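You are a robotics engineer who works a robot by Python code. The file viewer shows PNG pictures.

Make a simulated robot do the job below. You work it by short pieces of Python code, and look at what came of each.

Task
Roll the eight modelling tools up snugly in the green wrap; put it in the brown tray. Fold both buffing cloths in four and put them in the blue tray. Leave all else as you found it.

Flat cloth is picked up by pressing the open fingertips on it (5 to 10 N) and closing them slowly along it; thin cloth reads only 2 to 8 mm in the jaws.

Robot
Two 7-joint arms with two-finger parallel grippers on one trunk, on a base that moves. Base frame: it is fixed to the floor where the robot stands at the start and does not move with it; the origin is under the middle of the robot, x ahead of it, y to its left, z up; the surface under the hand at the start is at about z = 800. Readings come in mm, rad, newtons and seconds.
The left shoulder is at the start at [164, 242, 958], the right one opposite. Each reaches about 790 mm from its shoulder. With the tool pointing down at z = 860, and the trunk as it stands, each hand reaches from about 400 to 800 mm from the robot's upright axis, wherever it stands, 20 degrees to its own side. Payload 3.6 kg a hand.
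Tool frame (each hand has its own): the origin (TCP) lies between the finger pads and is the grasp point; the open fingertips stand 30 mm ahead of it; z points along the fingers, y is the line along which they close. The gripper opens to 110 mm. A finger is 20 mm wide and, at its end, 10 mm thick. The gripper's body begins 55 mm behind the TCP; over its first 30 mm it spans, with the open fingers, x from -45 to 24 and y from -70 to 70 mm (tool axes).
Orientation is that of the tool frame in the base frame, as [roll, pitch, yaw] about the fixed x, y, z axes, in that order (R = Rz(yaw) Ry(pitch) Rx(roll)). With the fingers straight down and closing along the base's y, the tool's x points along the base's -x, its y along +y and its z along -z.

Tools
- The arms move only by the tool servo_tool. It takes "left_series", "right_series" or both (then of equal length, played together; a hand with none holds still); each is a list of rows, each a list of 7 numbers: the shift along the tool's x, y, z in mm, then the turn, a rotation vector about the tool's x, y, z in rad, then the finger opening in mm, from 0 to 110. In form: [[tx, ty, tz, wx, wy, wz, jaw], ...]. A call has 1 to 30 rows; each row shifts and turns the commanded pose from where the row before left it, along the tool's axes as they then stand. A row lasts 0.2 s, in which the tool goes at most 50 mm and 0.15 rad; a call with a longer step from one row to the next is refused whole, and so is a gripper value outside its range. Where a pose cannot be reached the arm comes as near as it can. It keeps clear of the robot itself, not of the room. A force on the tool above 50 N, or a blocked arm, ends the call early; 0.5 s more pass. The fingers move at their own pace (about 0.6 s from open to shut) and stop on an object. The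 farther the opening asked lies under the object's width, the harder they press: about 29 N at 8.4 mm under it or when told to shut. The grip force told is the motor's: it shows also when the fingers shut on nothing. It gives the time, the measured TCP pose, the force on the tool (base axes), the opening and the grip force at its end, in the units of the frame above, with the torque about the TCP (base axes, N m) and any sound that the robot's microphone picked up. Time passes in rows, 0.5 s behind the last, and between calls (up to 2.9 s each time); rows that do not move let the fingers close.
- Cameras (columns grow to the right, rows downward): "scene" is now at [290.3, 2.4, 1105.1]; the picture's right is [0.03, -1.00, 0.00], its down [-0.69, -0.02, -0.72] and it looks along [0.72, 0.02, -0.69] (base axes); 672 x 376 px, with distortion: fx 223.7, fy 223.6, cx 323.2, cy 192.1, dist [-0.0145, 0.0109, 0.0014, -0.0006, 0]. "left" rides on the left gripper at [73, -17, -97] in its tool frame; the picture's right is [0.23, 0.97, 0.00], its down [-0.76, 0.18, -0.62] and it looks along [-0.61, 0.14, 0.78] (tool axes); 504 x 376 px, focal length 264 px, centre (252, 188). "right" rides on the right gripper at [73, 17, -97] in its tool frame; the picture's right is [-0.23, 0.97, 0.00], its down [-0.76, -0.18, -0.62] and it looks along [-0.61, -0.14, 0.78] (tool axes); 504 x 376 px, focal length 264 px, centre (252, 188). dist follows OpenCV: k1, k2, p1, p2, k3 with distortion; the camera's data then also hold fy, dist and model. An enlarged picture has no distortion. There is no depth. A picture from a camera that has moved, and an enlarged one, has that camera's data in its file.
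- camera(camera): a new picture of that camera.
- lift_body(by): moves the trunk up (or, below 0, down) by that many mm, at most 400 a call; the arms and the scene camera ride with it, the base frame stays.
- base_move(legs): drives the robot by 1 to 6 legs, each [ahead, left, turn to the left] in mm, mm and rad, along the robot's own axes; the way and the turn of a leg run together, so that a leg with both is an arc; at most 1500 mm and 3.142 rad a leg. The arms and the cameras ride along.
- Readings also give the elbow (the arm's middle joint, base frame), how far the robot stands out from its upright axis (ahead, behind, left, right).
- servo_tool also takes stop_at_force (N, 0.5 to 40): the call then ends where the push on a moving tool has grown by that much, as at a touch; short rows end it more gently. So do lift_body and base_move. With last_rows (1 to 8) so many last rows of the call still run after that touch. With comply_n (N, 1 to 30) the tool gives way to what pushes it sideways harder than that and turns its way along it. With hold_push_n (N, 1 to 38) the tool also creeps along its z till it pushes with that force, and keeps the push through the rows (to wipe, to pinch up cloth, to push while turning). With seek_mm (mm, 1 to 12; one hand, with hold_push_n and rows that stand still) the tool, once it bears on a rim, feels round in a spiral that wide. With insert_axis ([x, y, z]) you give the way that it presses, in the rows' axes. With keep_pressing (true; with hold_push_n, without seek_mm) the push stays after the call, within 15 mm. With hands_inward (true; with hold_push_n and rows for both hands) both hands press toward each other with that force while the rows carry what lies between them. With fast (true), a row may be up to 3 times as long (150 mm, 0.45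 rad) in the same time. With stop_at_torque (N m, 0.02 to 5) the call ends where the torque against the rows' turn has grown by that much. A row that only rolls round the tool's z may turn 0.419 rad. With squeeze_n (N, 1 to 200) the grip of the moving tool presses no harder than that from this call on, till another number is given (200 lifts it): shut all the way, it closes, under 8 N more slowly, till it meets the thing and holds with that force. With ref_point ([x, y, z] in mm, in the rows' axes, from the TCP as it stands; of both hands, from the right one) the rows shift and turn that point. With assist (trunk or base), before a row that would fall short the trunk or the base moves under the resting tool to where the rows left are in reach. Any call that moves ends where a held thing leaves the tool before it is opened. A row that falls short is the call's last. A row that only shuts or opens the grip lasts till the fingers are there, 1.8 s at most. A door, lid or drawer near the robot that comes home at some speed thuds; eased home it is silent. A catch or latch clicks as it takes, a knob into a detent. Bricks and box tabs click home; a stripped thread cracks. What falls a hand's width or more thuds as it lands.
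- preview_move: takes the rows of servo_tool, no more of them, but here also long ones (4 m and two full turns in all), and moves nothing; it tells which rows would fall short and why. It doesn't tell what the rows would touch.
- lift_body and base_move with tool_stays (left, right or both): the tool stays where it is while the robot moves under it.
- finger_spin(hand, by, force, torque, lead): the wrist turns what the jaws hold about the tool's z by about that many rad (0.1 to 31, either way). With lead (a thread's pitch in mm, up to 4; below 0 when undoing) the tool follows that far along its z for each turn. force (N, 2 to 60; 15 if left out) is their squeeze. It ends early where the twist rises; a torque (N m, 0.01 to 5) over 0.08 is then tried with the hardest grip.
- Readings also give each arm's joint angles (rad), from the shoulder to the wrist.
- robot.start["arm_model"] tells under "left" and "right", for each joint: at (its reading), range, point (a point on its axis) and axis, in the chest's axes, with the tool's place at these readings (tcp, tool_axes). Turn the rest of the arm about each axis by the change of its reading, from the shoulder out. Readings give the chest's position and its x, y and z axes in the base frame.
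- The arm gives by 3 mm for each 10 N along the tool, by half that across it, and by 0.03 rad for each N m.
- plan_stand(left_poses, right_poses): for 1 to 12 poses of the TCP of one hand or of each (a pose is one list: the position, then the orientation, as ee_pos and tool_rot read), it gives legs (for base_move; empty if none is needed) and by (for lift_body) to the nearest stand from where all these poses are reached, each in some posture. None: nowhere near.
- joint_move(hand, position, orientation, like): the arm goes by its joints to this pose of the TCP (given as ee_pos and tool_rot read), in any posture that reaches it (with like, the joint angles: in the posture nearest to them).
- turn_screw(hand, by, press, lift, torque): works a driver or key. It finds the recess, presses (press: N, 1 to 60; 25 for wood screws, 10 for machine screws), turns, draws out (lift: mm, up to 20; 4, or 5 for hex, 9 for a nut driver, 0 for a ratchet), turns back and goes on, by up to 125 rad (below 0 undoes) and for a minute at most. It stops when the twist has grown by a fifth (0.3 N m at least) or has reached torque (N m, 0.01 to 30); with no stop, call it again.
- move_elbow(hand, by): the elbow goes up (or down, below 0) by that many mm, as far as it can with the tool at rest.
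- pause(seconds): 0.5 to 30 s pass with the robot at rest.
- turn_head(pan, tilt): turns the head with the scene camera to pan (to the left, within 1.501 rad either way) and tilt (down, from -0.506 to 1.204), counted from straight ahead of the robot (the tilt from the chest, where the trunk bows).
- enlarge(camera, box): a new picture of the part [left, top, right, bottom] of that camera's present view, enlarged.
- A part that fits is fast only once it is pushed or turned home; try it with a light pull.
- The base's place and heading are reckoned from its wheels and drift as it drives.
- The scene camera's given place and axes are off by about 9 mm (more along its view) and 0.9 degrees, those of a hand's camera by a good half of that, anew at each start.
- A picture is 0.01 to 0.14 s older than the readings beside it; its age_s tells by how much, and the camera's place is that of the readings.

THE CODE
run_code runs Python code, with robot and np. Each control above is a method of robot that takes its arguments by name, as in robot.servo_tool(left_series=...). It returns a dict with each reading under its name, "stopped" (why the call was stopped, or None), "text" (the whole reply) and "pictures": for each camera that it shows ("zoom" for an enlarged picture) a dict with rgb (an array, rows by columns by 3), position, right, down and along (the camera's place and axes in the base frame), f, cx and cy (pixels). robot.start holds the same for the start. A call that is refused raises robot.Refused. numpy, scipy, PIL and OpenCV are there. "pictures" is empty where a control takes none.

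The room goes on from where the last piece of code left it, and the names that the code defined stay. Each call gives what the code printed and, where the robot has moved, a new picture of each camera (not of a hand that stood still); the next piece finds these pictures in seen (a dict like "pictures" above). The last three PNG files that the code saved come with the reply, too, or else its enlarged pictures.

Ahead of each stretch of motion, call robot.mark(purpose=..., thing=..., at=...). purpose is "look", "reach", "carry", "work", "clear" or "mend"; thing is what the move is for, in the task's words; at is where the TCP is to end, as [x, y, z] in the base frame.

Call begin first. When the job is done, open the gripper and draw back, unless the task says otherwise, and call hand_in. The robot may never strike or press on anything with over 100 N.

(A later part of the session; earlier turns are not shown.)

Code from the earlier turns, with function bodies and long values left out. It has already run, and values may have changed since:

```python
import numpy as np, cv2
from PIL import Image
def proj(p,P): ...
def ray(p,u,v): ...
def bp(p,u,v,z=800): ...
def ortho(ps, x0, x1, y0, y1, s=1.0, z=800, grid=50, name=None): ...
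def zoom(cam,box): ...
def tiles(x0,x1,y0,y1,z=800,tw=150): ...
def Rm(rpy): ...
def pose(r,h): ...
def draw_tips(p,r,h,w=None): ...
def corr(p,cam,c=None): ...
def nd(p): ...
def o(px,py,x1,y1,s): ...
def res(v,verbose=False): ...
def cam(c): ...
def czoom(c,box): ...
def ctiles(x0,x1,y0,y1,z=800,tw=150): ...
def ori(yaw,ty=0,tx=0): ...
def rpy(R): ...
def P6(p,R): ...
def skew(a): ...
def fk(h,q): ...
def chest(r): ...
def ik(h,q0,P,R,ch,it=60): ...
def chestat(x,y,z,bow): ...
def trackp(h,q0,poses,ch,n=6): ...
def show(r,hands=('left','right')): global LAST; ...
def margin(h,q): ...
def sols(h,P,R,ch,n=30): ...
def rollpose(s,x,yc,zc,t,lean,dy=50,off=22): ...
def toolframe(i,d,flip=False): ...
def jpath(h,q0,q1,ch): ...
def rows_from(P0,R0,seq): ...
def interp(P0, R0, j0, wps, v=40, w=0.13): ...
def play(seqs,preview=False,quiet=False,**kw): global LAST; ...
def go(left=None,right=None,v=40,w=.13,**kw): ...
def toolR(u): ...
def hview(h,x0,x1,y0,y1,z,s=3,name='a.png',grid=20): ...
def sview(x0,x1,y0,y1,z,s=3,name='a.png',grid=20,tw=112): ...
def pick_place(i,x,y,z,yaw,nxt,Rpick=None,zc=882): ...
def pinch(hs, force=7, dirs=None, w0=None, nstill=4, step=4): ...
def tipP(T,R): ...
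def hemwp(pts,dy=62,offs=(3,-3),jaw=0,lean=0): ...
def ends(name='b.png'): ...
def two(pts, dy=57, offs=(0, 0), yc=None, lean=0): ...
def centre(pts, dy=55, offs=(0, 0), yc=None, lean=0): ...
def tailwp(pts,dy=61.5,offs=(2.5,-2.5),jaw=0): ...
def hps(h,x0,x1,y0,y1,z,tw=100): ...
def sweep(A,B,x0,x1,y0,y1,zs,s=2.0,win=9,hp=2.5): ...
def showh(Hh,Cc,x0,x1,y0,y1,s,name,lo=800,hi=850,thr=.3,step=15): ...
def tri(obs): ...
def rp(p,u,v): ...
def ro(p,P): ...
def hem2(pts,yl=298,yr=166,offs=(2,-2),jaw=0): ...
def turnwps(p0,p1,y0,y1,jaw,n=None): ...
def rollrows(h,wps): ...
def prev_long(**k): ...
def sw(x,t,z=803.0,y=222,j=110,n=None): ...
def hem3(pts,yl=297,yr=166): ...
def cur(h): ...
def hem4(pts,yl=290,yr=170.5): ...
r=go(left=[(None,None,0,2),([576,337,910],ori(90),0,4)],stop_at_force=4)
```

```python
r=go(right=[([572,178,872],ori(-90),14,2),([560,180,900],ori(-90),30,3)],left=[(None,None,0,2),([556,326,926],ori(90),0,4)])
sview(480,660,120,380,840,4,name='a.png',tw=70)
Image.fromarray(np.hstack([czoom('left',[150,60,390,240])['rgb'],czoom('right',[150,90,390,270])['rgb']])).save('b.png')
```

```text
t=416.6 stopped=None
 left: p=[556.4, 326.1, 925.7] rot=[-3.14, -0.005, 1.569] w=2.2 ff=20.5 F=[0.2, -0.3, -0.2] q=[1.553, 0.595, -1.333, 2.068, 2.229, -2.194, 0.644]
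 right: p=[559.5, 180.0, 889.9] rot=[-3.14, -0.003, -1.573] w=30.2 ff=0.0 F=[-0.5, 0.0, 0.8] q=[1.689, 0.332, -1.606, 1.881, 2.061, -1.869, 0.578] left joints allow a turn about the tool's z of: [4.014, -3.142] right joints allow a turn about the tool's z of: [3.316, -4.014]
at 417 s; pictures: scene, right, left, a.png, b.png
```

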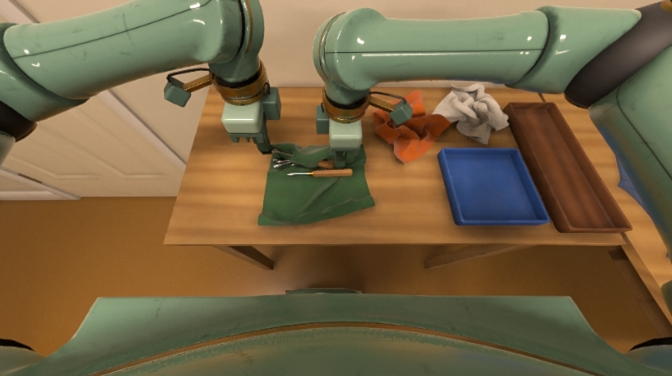

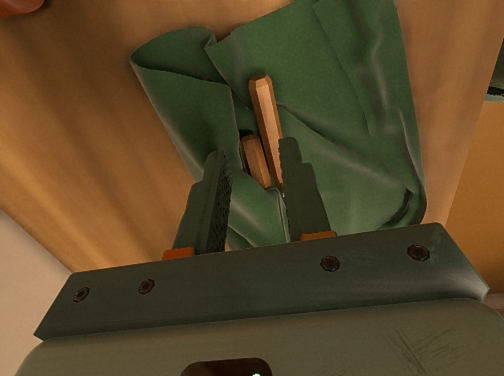

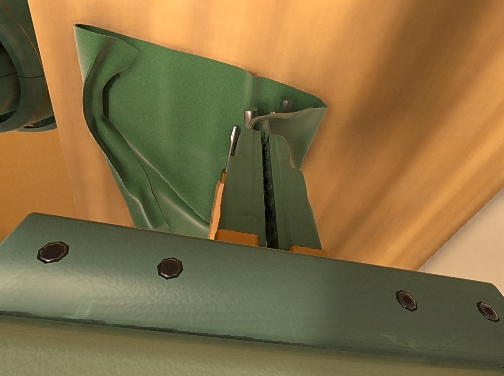

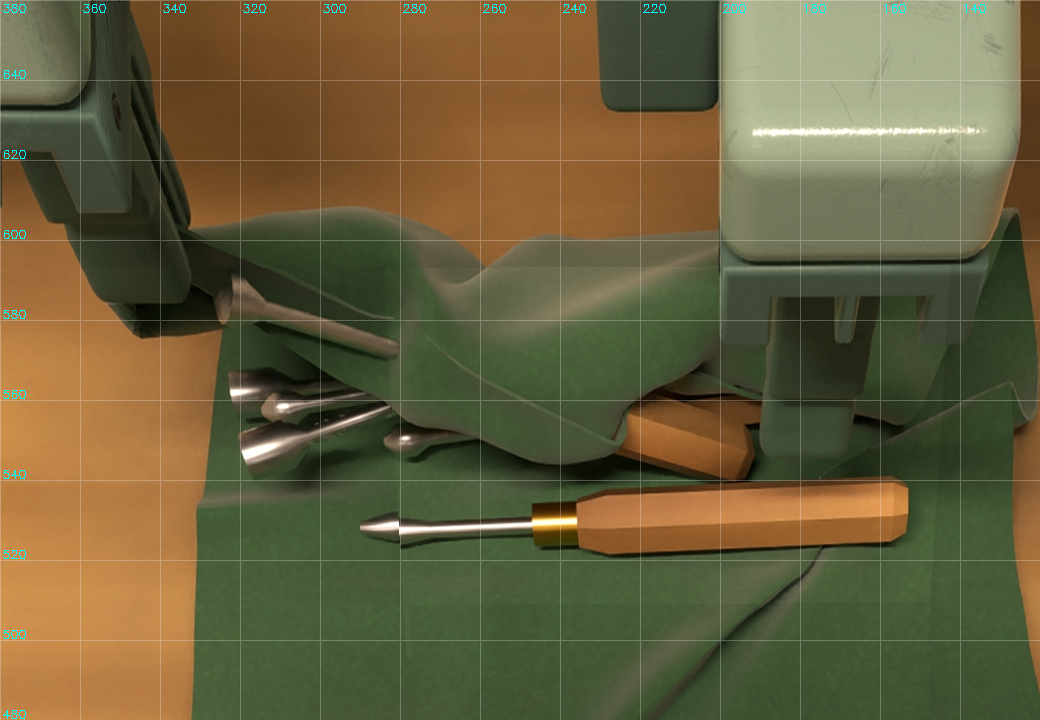

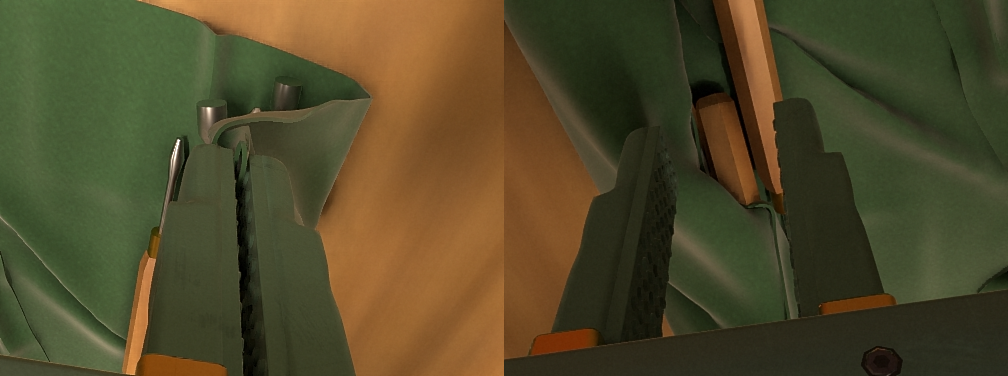

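```python
e=czoom('scene',[305,148,361,180]); Image.fromarray(e['rgb']).resize((1344,756)).save('a.png')
c=czoom('right',[210,110,320,220]); Image.fromarray(c['rgb']).resize((1008,752)).save('b.png')
hview('right',520,620,140,260,822,6,name='c.png',grid=10)
print(c['position'])
```

```text
[542.014  98.273 991.957]
at 417 s; pictures: a.png, b.png, c.png
```

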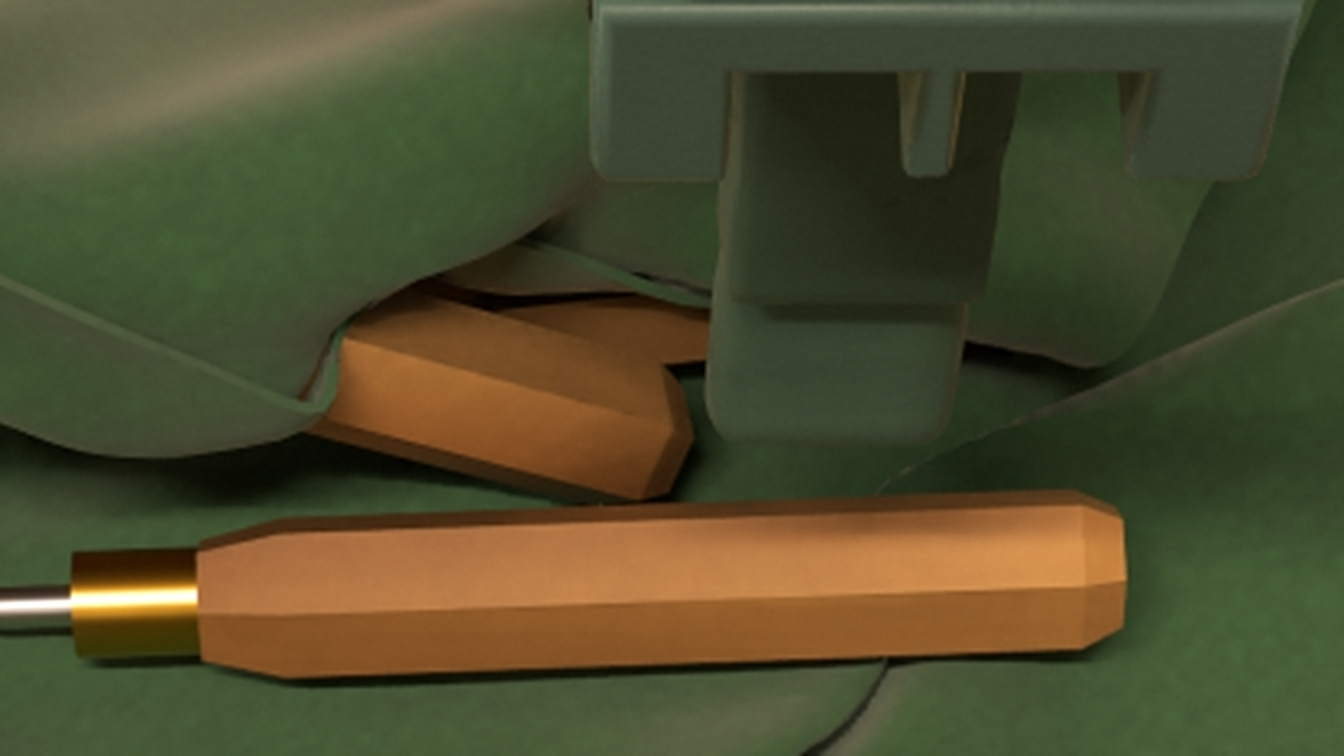

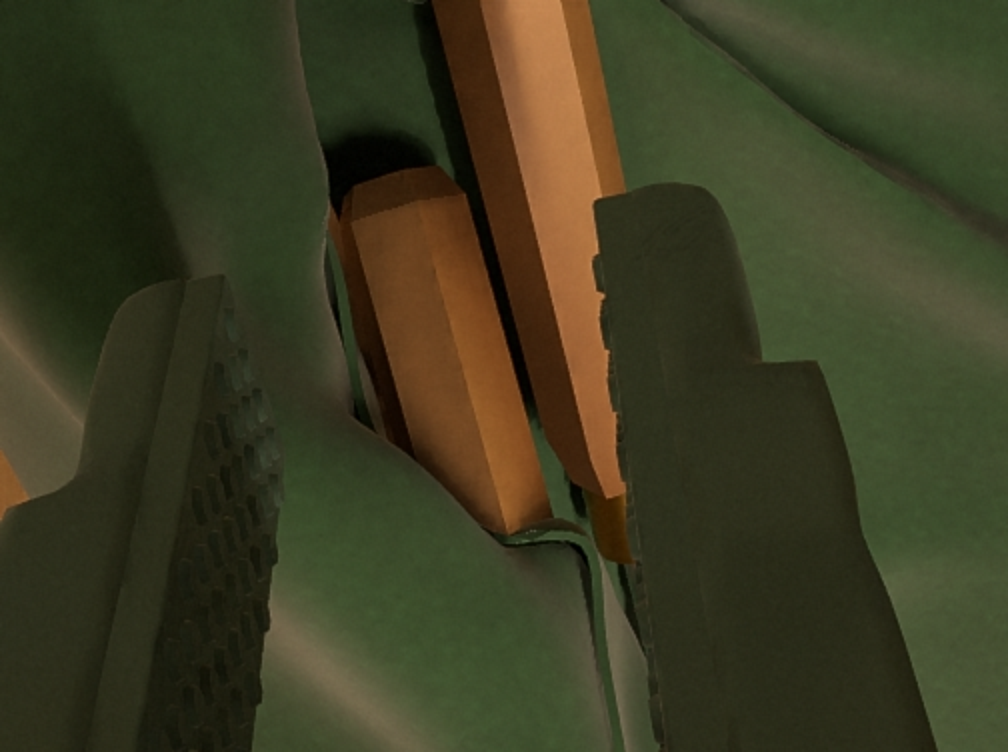

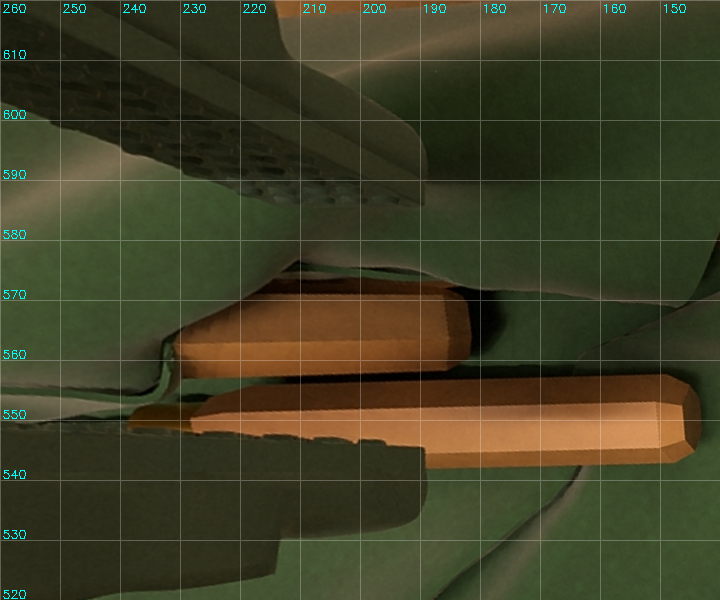

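```python
print('butt',tri([rp(e,685/2,440/2),rp(c,405/2,185/2)]))
print('ridge at hem',tri([rp(e,342/2,338/2),rp(c,505/2,535/2)]))
print('hem notch',tri([rp(e,530/2,235/2),rp(c,355/2,415/2)]))
print('hem band corner',tri([rp(e,315/2,405/2),rp(c,585/2,540/2)]))
print('head', bp(e,0,0,z=890))
```

```text
butt (array([565.7, 190.2, 807.5]), [0.5, 0.5])
ridge at hem (array([561.5, 223.2, 832. ]), [0.2, 0.2])
hem notch (array([574.7, 205.5, 829.2]), [0.1, 0.1])
hem band corner (array([553.1, 225.4, 833.2]), [0.3, 0.3])
head [557.433 250.664 890.   ]
at 417 s; pictures: none, as the robot has not moved
```

```python
robot.mark(purpose='mend',thing='green wrap',at=[690,334,925])
r=go(left=[([590,328,948],ori(90),0,3),([635,331,953],ori(90),0,4),([682,333,932],ori(90),0,4)],right=[([560,180,892],ori(-90),30,2),([600,130,915],ori(-90),30,5)],stop_at_force=5)
sview(480,760,70,390,820,3,name='a.png',tw=90)
Image.fromarray(np.hstack([czoom('left',[0,60,336,310])['rgb'],czoom('right',[100,60,436,310])['rgb']])).save('b.png')
```

```text
t=423.5 stopped=None
 left: p=[681.3, 333.5, 931.3] rot=[3.135, 0.007, 1.571] w=2.2 ff=20.8 F=[-0.5, -0.2, -0.5] q=[1.538, 0.445, -1.215, 1.538, 2.147, -2.257, 0.267]
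 right: p=[600.8, 129.8, 914.8] rot=[3.14, 0.0, -1.571] w=30.2 ff=0.2 F=[-0.2, 0.2, 0.7] q=[1.726, 0.466, -1.559, 1.829, 2.14, -1.915, 0.408] left joints allow a turn about the tool's z of: [3.491, -3.491] right joints allow a turn about the tool's z of: [3.316, -3.84]
at 426 s; pictures: scene, right, left, a.png, b.png
```

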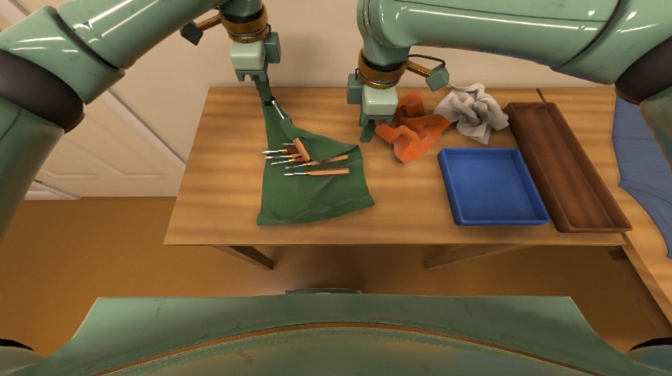

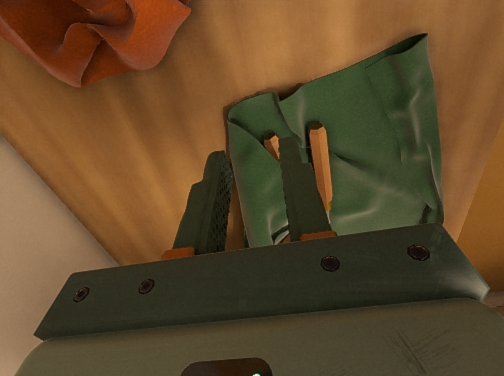

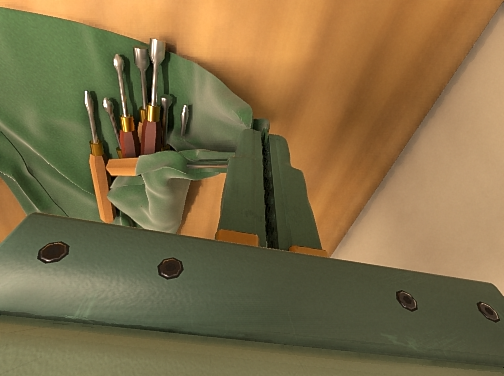

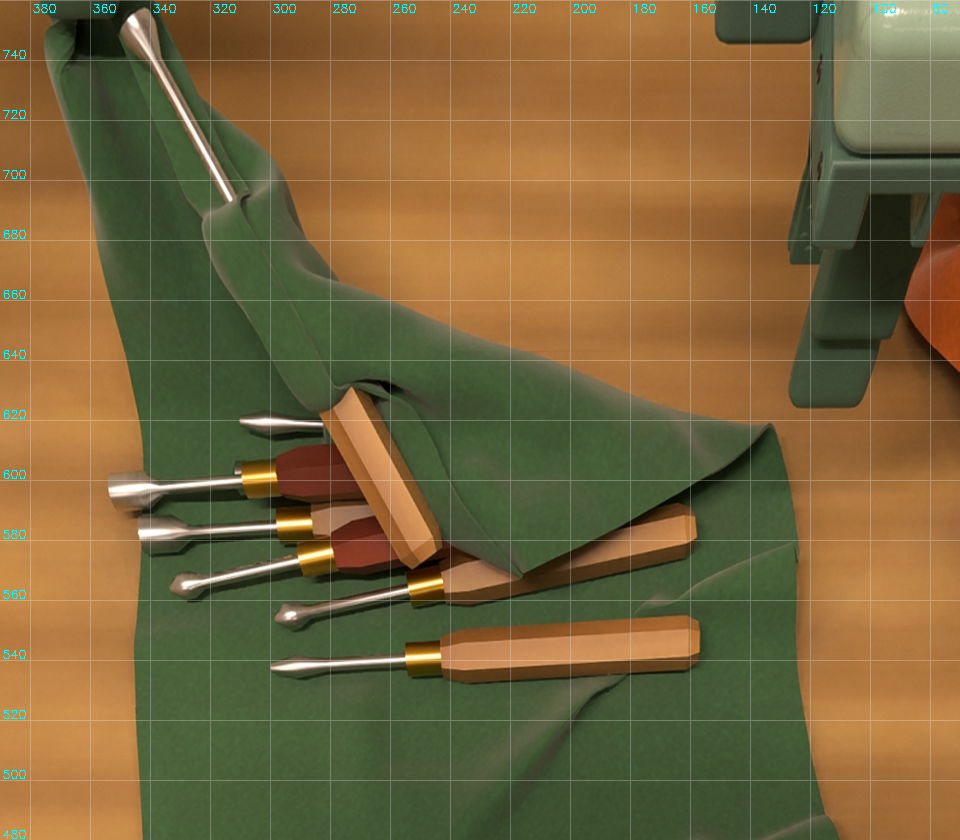

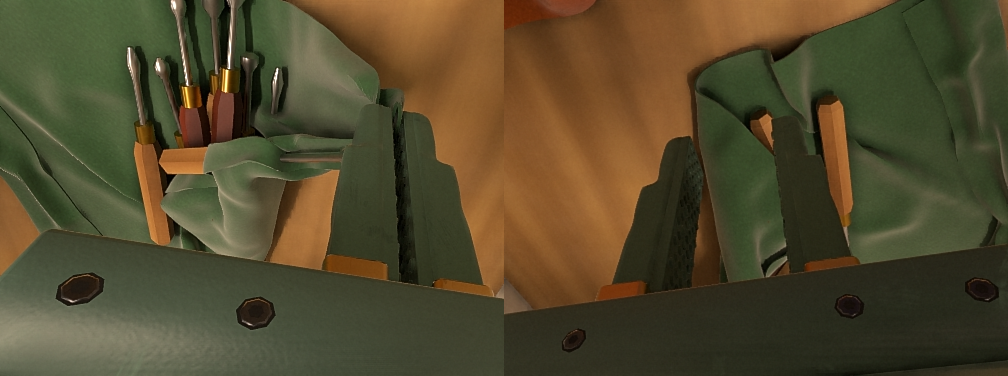

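```python
e=czoom('scene',[280,130,344,166]); Image.fromarray(e['rgb']).resize((1344,756)).save('a.png')
c=czoom('left',[100,125,200,200]); Image.fromarray(c['rgb']).resize((1008,752)).save('b.png')
```

```text
at 426 s; pictures: a.png, b.png
```

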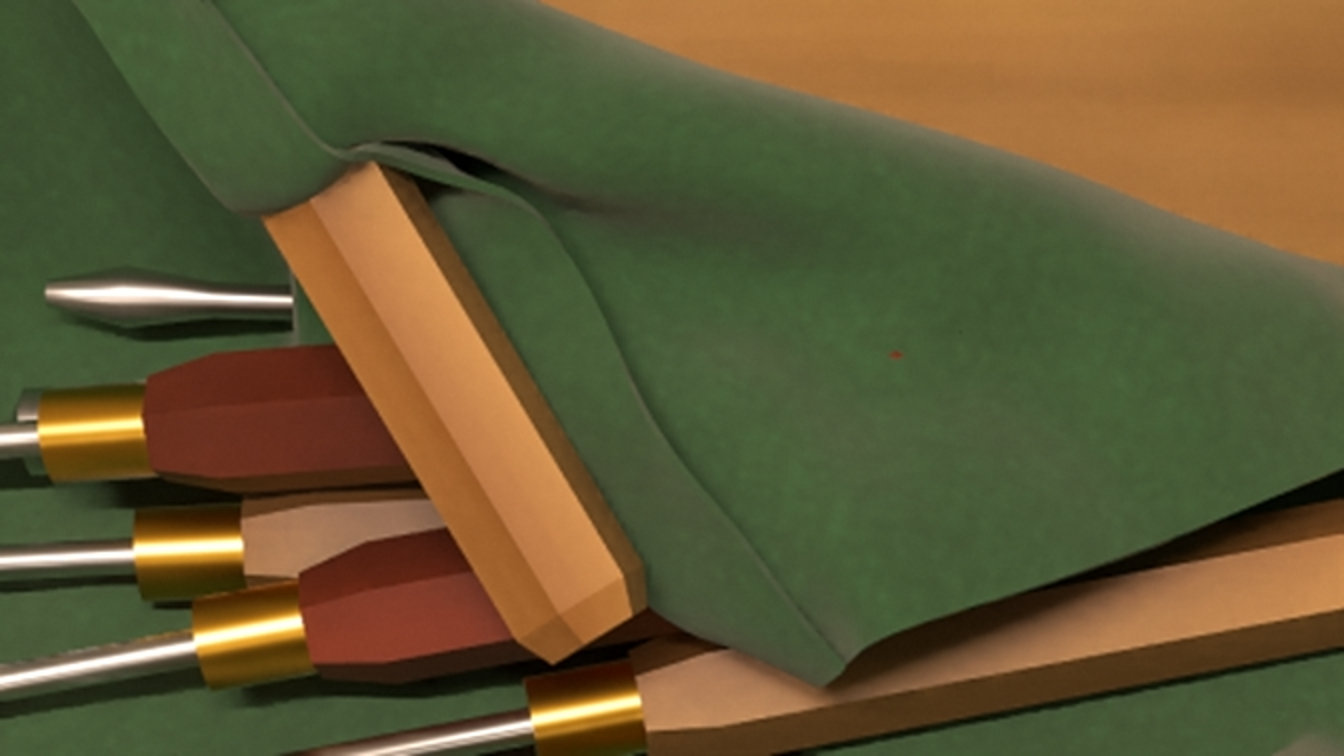

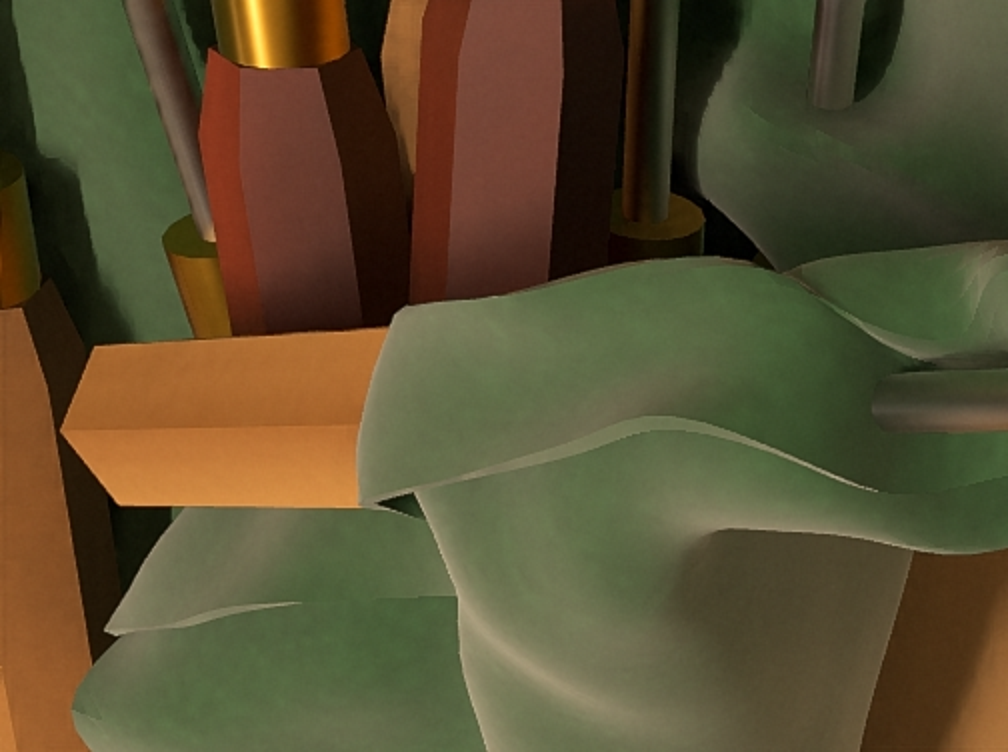

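```python
print('butt top corner',tri([rp(e,562/2,615/2),rp(c,62/2,428/2)]),tri([rp(e,622/2,573/2),rp(c,62/2,428/2)]))
print('ridge at hem',tri([rp(e,310/2,198/2),rp(c,360/2,428/2)]),tri([rp(e,373/2,162/2),rp(c,360/2,428/2)]))
print('left corner butt',tri([rp(e,515/2,635/2),rp(c,93/2,347/2)]))
print('flap corner',tri([rp(e,830/2,683/2),rp(c,107/2,633/2)]))
print('F entry',tri([rp(e,292/2,302/2),rp(c,833/2,105/2)]))
s2=czoom('scene',[255,90,319,126]); l2=czoom('left',[170,125,270,200])
Image.fromarray(s2['rgb']).resize((1344,756)).save('a.png'); Image.fromarray(l2['rgb']).resize((1008,752)).save('b.png')
```

```text
butt top corner (array([567.7, 249. , 835.1]), [1.1, 1.1]) (array([569.6, 245.6, 835.6]), [2.7, 2.7])
ridge at hem (array([601.6, 274.4, 860.4]), [1.0, 1.0]) (array([603.2, 270.7, 860.3]), [2.6, 2.6])
left corner butt (array([568.7, 254.3, 829.9]), [1.1, 1.1])
flap corner (array([565.2, 220.4, 827.6]), [2.1, 2.1])
F entry (array([625.6, 282.3, 811.7]), [2.1, 2.1])
at 426 s; pictures: a.png, b.png
```

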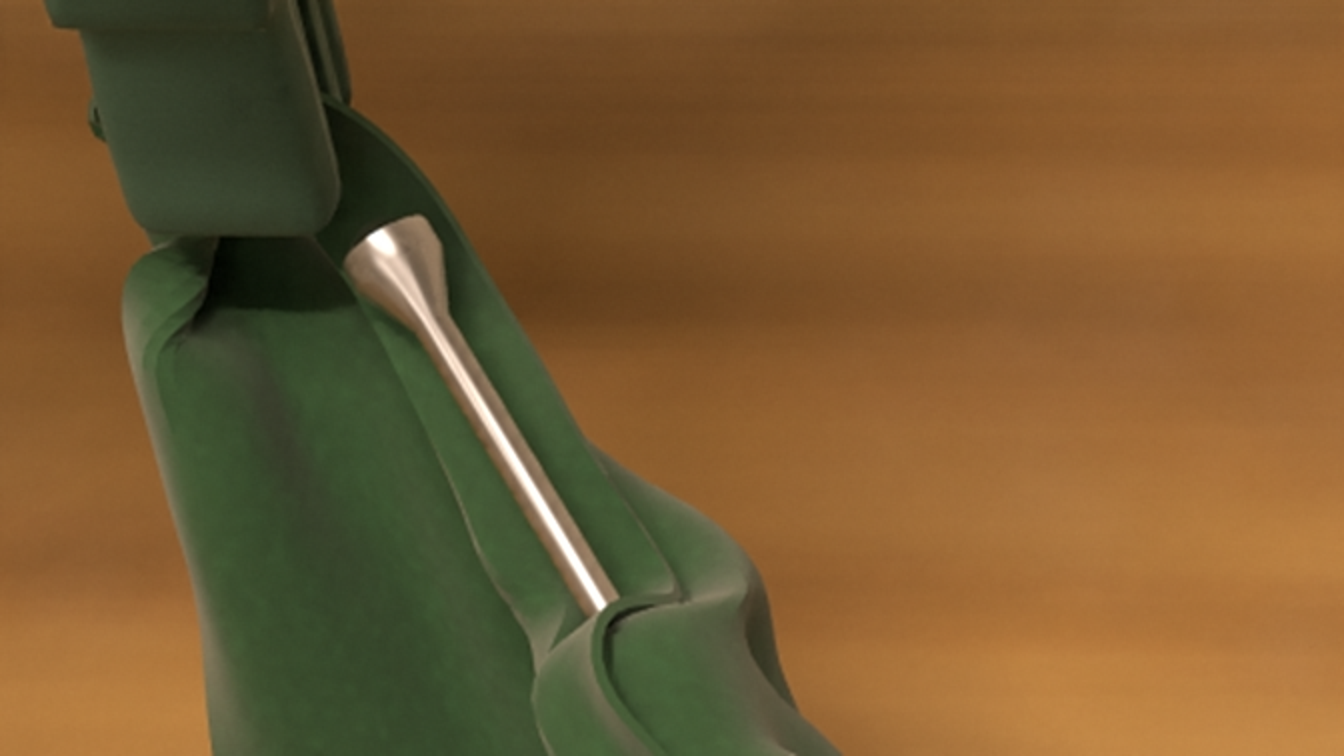

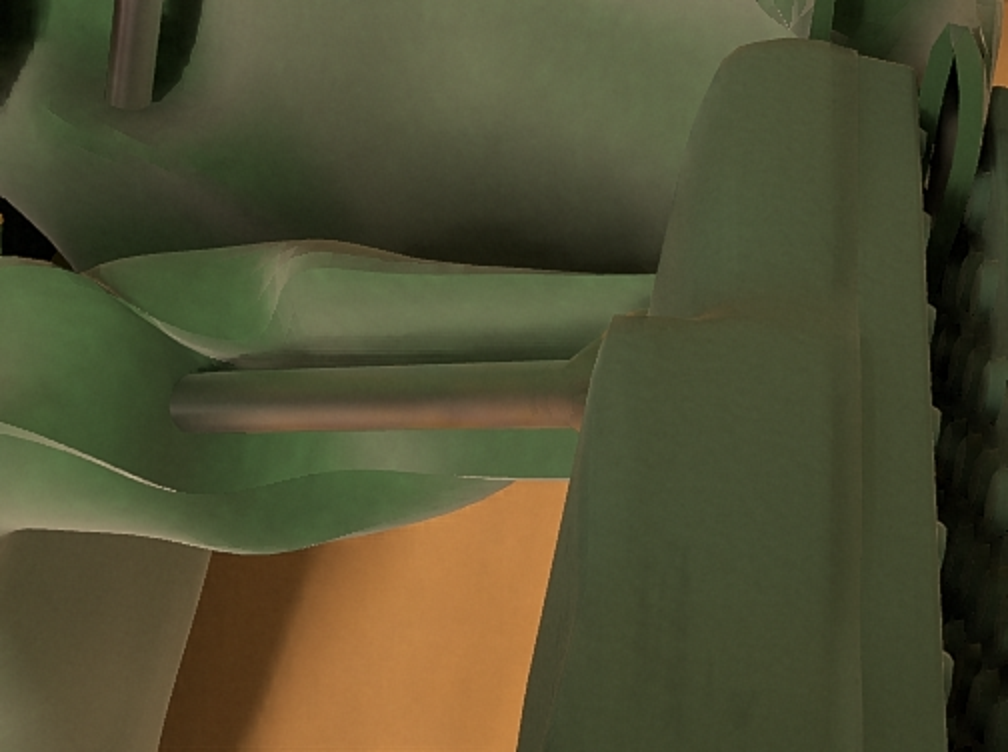

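```python
dD=np.array([.69,.51,.51]); dD/=np.linalg.norm(dD)
nD=np.array([0,0,1.])-dD[2]*dD; nD/=np.linalg.norm(nD)
RD=np.stack([-dD,np.cross(-nD,-dD),-nD],1); print(np.linalg.det(RD))
TD=np.array([594,266.5,839.5]); PD=tipP(TD,RD)
robot.mark(purpose='mend',thing='modelling tool',at=PD.round().tolist())
wr=[([575,190,915],ori(-118,-10,0),28,3),(PD+45*nD,RD,28,4),(PD+14*nD,RD,28,2)]
go(right=wr+[(PD,RD,28,2)],preview=True)
r=go(right=wr)
Image.fromarray(np.hstack([czoom('left',[40,70,280,250])['rgb'],czoom('right',[130,70,370,250])['rgb']])).save('b.png')
```

```text
0.9999999999999999
every row is in reach
t=428.7 stopped=None
 right: p=[576.2, 253.0, 876.9] rot=[3.142, 0.53, -2.506] w=30.2 ff=0.1 F=[-0.3, 0.4, 0.6] q=[1.585, 0.286, -1.66, 2.025, 1.307, -1.555, 1.651] right joints allow a turn about the tool's z of: [1.396, -5.585]
at 429 s; pictures: scene, right, b.png
```

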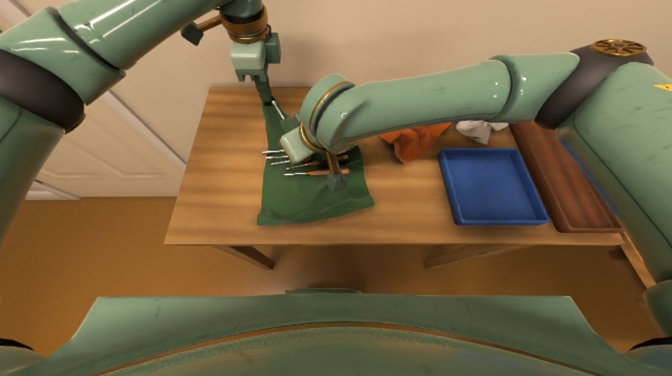

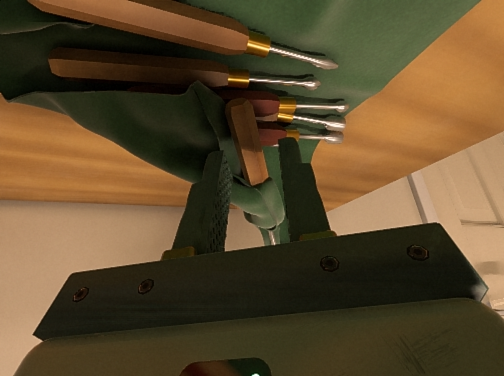

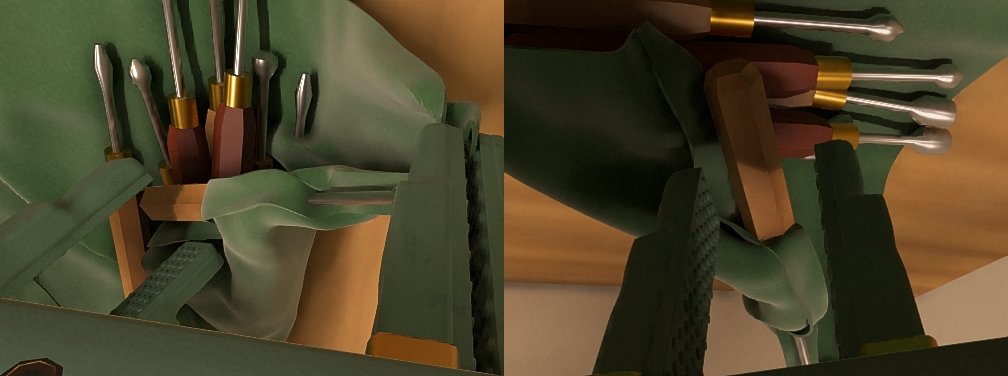

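```python
r=go(right=[(PD,RD,28,3),(PD,RD,4,4),(None,None,4,2)],squeeze_n=200)
Image.fromarray(czoom('right',[130,70,370,250])['rgb']).save('a.png')
if 12<r['right_width']<19:
    r=go(right=[(PD+[-6,-4,7],RD,4,2),(PD+[-52,-38,10],RD,4,8)],stop_at_force=8)
    show(r,['left'])
Image.fromarray(np.hstack([czoom('left',[40,70,280,250])['rgb'],czoom('right',[130,100,370,280])['rgb']])).save('b.png')
```

```text
t=431.6 stopped=None
 right: p=[581.3, 257.8, 865.7] rot=[3.138, 0.541, -2.506] w=13.6 ff=27.7 F=[-0.7, 0.6, 0.6] q=[1.555, 0.274, -1.665, 1.99, 1.26, -1.527, 1.628] right joints allow a turn about the tool's z of: [1.92, -5.411]
t=434.7 stopped=None
 right: p=[529.2, 219.1, 875.3] rot=[-3.138, 0.536, -2.505] w=13.6 ff=27.7 F=[1.3, 1.2, 0.7] q=[1.576, 0.377, -1.703, 2.251, 1.272, -1.651, 1.812] right joints allow a turn about the tool's z of: [1.222, -5.934]
t=434.7 stopped=None
 left: p=[681.6, 333.4, 932.3] rot=[3.137, 0.007, 1.571] w=2.2 ff=20.5 F=[-1.6, -1.2, -0.3] q=[1.536, 0.443, -1.215, 1.532, 2.145, -2.255, 0.264] right joints allow a turn about the tool's z of: [1.222, -5.934]
at 435 s; pictures: scene, right, a.png, b.png
```

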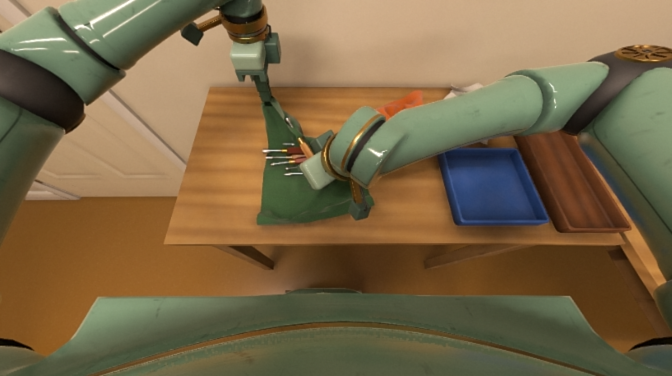

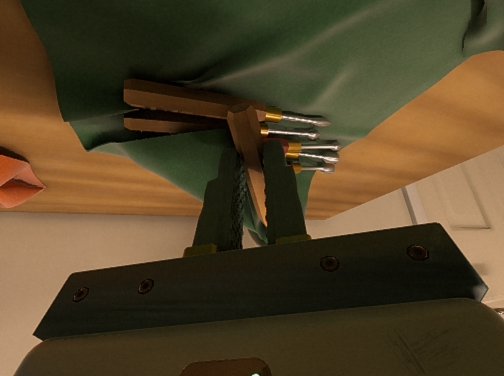

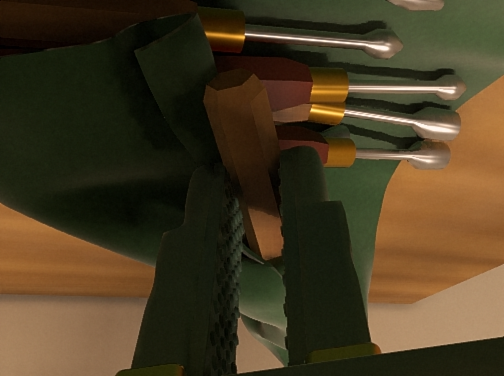

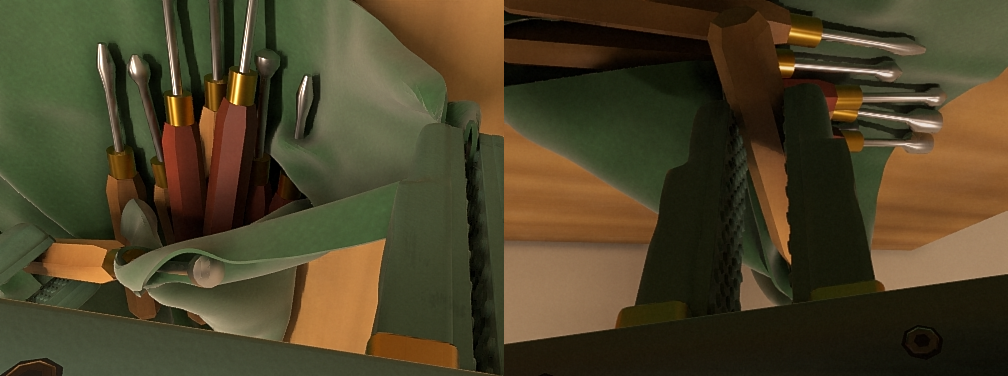

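```python
r=go(right=[(PD+[-52,-38,10]+np.array([-30,-22,-6]),RD,4,6)],stop_at_force=8)
show(r,['left'])
s2=czoom('scene',[255,100,345,170]); 
Image.fromarray(s2['rgb']).save('a.png')
Image.fromarray(czoom('left',[20,110,220,260])['rgb']).resize((1008,752)).save('b.png')
```

```text
t=437.4 stopped=None
 right: p=[499.2, 197.3, 869.2] rot=[-3.14, 0.534, -2.505] w=13.6 ff=28.4 F=[1.5, 1.3, 0.4] q=[1.555, 0.428, -1.745, 2.379, 1.234, -1.71, 1.906] right joints allow a turn about the tool's z of: [1.222, -5.934]
t=437.4 stopped=None
 left: p=[681.5, 333.4, 932.1] rot=[3.137, 0.009, 1.571] w=2.2 ff=20.3 F=[-1.9, -1.3, -0.5] q=[1.536, 0.443, -1.215, 1.532, 2.145, -2.255, 0.264] right joints allow a turn about the tool's z of: [1.222, -5.934]
at 438 s; pictures: scene, right, a.png, b.png
```

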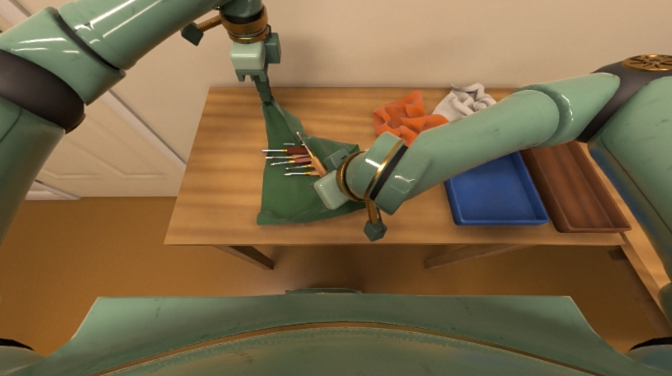

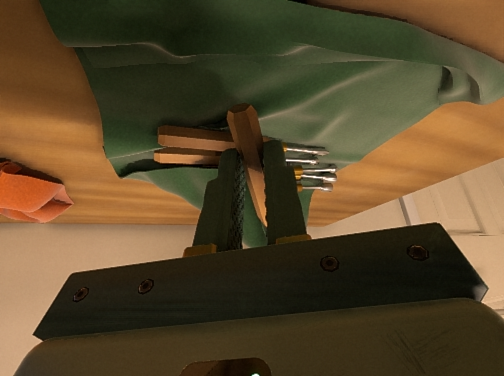

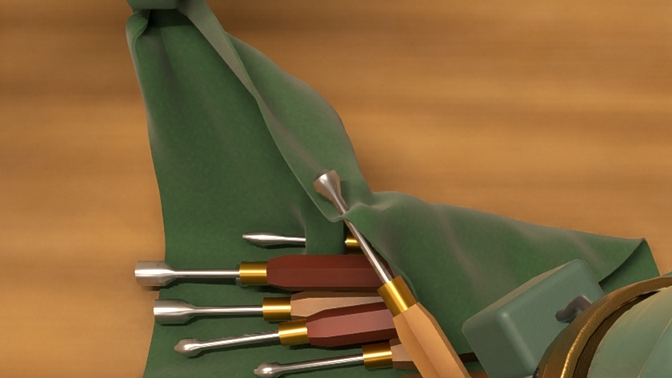

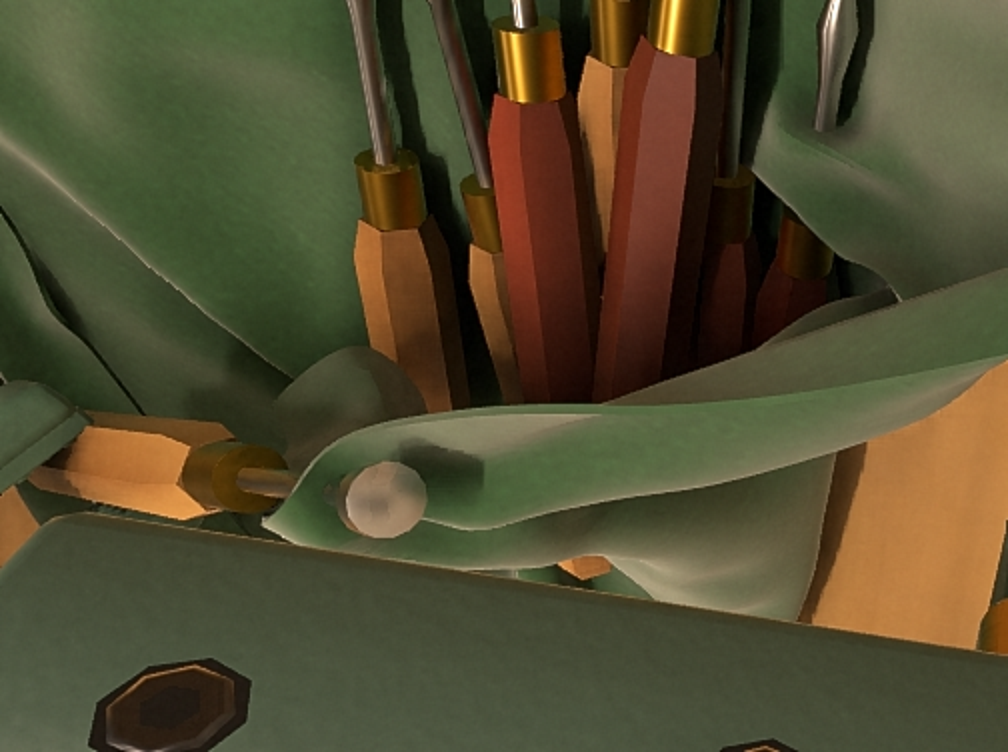

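```python
P,R=cur('right')
r=go(right=[(P+np.array([-24,-18,-5]),RD,4,6)],stop_at_force=8)
show(r,['left'])
s2=czoom('scene',[255,100,345,170]); 
Image.fromarray(s2['rgb']).save('a.png')
Image.fromarray(czoom('left',[0,110,200,260])['rgb']).resize((1008,752)).save('b.png')
```

```text
t=439.2 stopped=None
 right: p=[475.6, 179.0, 864.5] rot=[-3.14, 0.536, -2.505] w=13.6 ff=28.1 F=[-0.3, 0.1, 0.8] q=[1.532, 0.469, -1.785, 2.477, 1.194, -1.765, 1.977] right joints allow a turn about the tool's z of: [1.92, -6.109]
t=439.2 stopped=None
 left: p=[681.8, 333.5, 932.3] rot=[3.135, 0.007, 1.571] w=2.2 ff=20.2 F=[-0.3, -0.3, 0.2] q=[1.536, 0.443, -1.215, 1.532, 2.143, -2.255, 0.264] right joints allow a turn about the tool's z of: [1.92, -6.109]
at 439 s; pictures: scene, right, a.png, b.png
```

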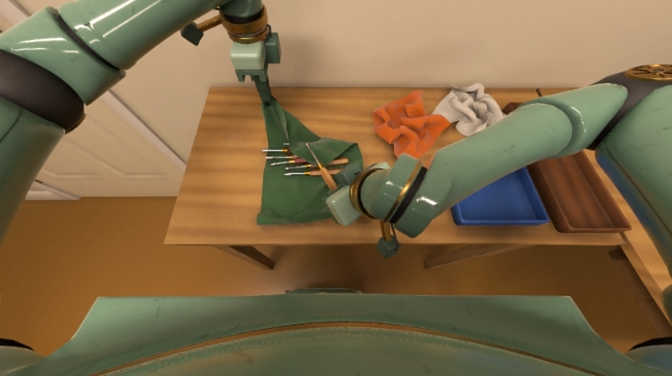

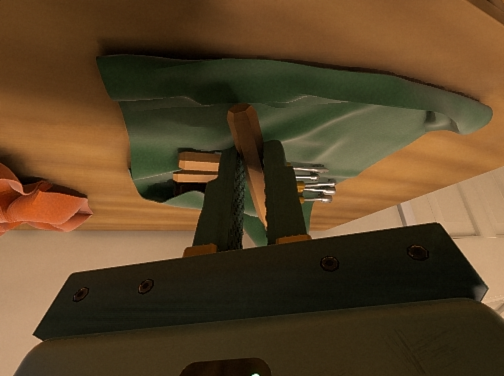

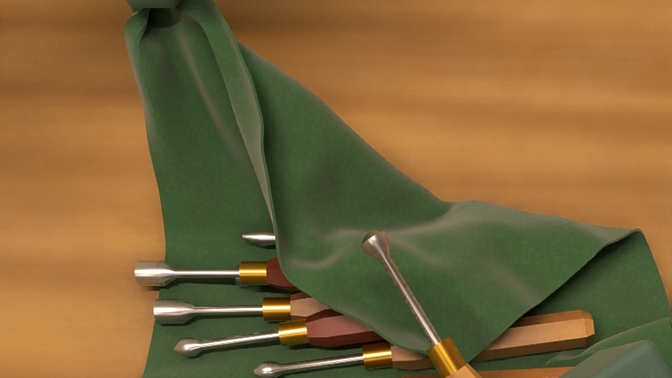

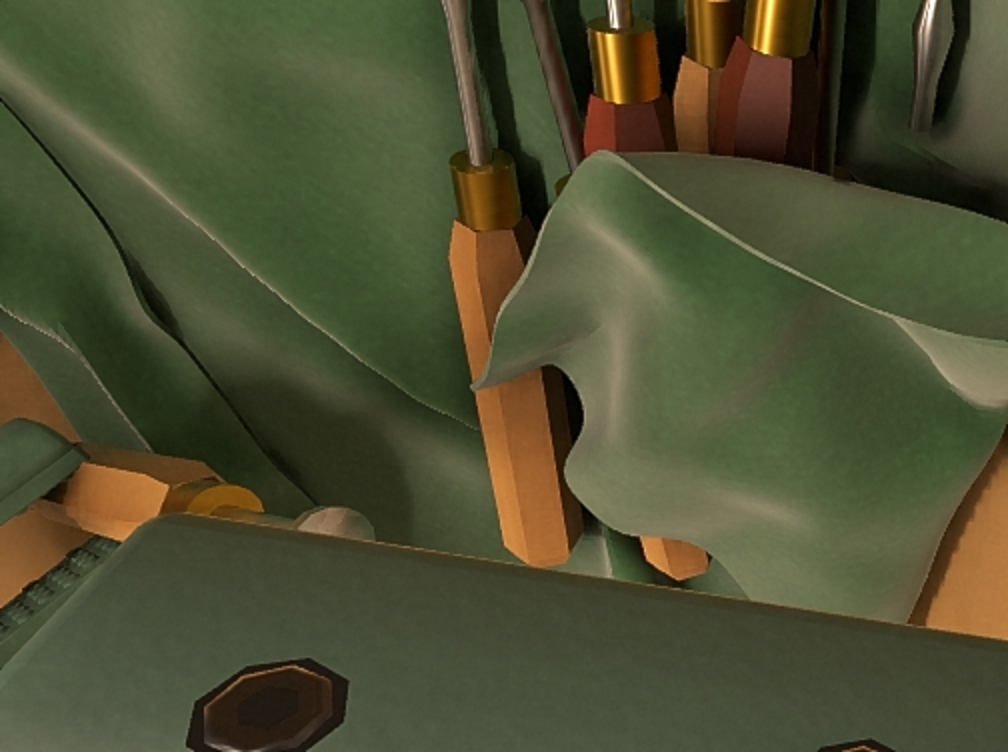

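```python
robot.mark(purpose='mend',thing='modelling tool',at=[512,186,836])
wr=[([490,180,880],ori(-122,-12,8),4,3),([511,186,868],ori(-90),4,4),([512,186,837],ori(-90),4,3),(None,None,21,2),([512,186,870],ori(-90),23,2),([548,175,900],ori(-90),30,2)]
go(right=wr,preview=True)
r=go(right=wr)
sview(400,760,70,390,815,2.5,name='a.png',tw=90)
Image.fromarray(np.hstack([czoom('left',[0,60,336,310])['rgb'],czoom('right',[100,60,436,310])['rgb']])).save('b.png')
```

```text
every row is in reach
t=443.6 stopped=None
 right: p=[547.3, 175.1, 899.8] rot=[3.14, 0.007, -1.571] w=30.0 ff=0.1 F=[-0.3, 0.3, 0.3] q=[1.763, 0.358, -1.653, 1.946, 2.084, -1.794, 0.578] right joints allow a turn about the tool's z of: [3.316, -4.014]
at 444 s; pictures: scene, right, a.png, b.png
```

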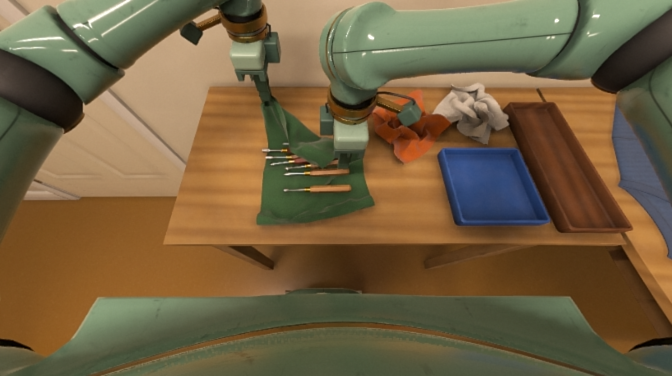

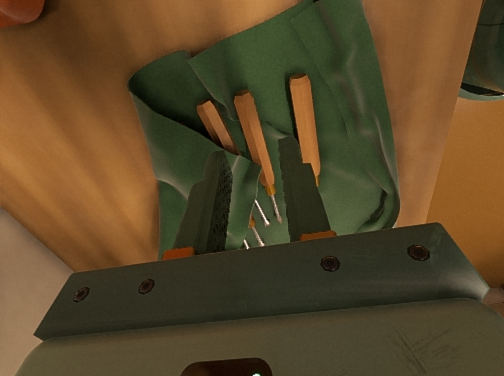

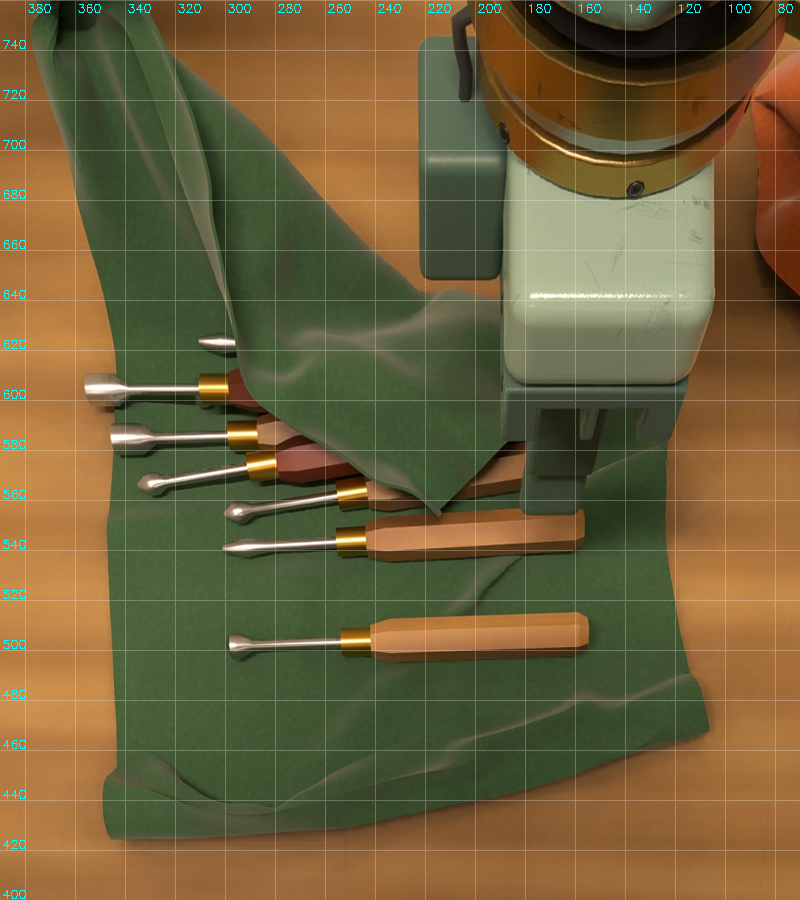

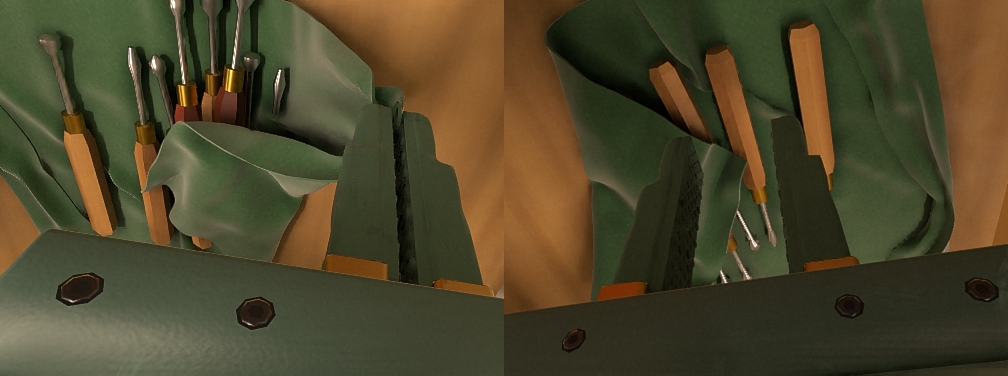

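```python
robot.mark(purpose='mend',thing='green wrap',at=[745,150,833])
r=go(right=[([588,137,868],ori(-90),4,2),([591,136,833.2],ori(-90),4,3),([610,142,833.2],ori(-90),4,2),([645,150,833.2],ori(-90),4,3),([700,152,833.2],ori(-90),4,5)],
     left=[(None,None,0,7),([700,333,915],ori(90),0,8)])
sview(480,820,70,390,810,2.5,name='a.png',tw=90)
Image.fromarray(np.hstack([czoom('left',[0,60,336,310])['rgb'],czoom('right',[100,60,436,310])['rgb']])).save('b.png')
```

```text
t=447.0 stopped=None
 left: p=[699.9, 333.0, 914.5] rot=[-3.14, -0.002, 1.571] w=2.2 ff=20.8 F=[-0.3, -0.4, 0.1] q=[1.489, 0.389, -1.171, 1.422, 2.075, -2.269, 0.194]
 right: p=[701.1, 151.8, 833.3] rot=[3.138, -0.004, -1.569] w=4.0 ff=0.0 F=[-0.3, 0.0, 0.5] q=[1.578, 0.23, -1.573, 1.232, 1.948, -1.766, -0.014] left joints allow a turn about the tool's z of: [3.491, -3.491] right joints allow a turn about the tool's z of: [3.491, -2.967]
at 447 s; pictures: scene, right, left, a.png, b.png
```

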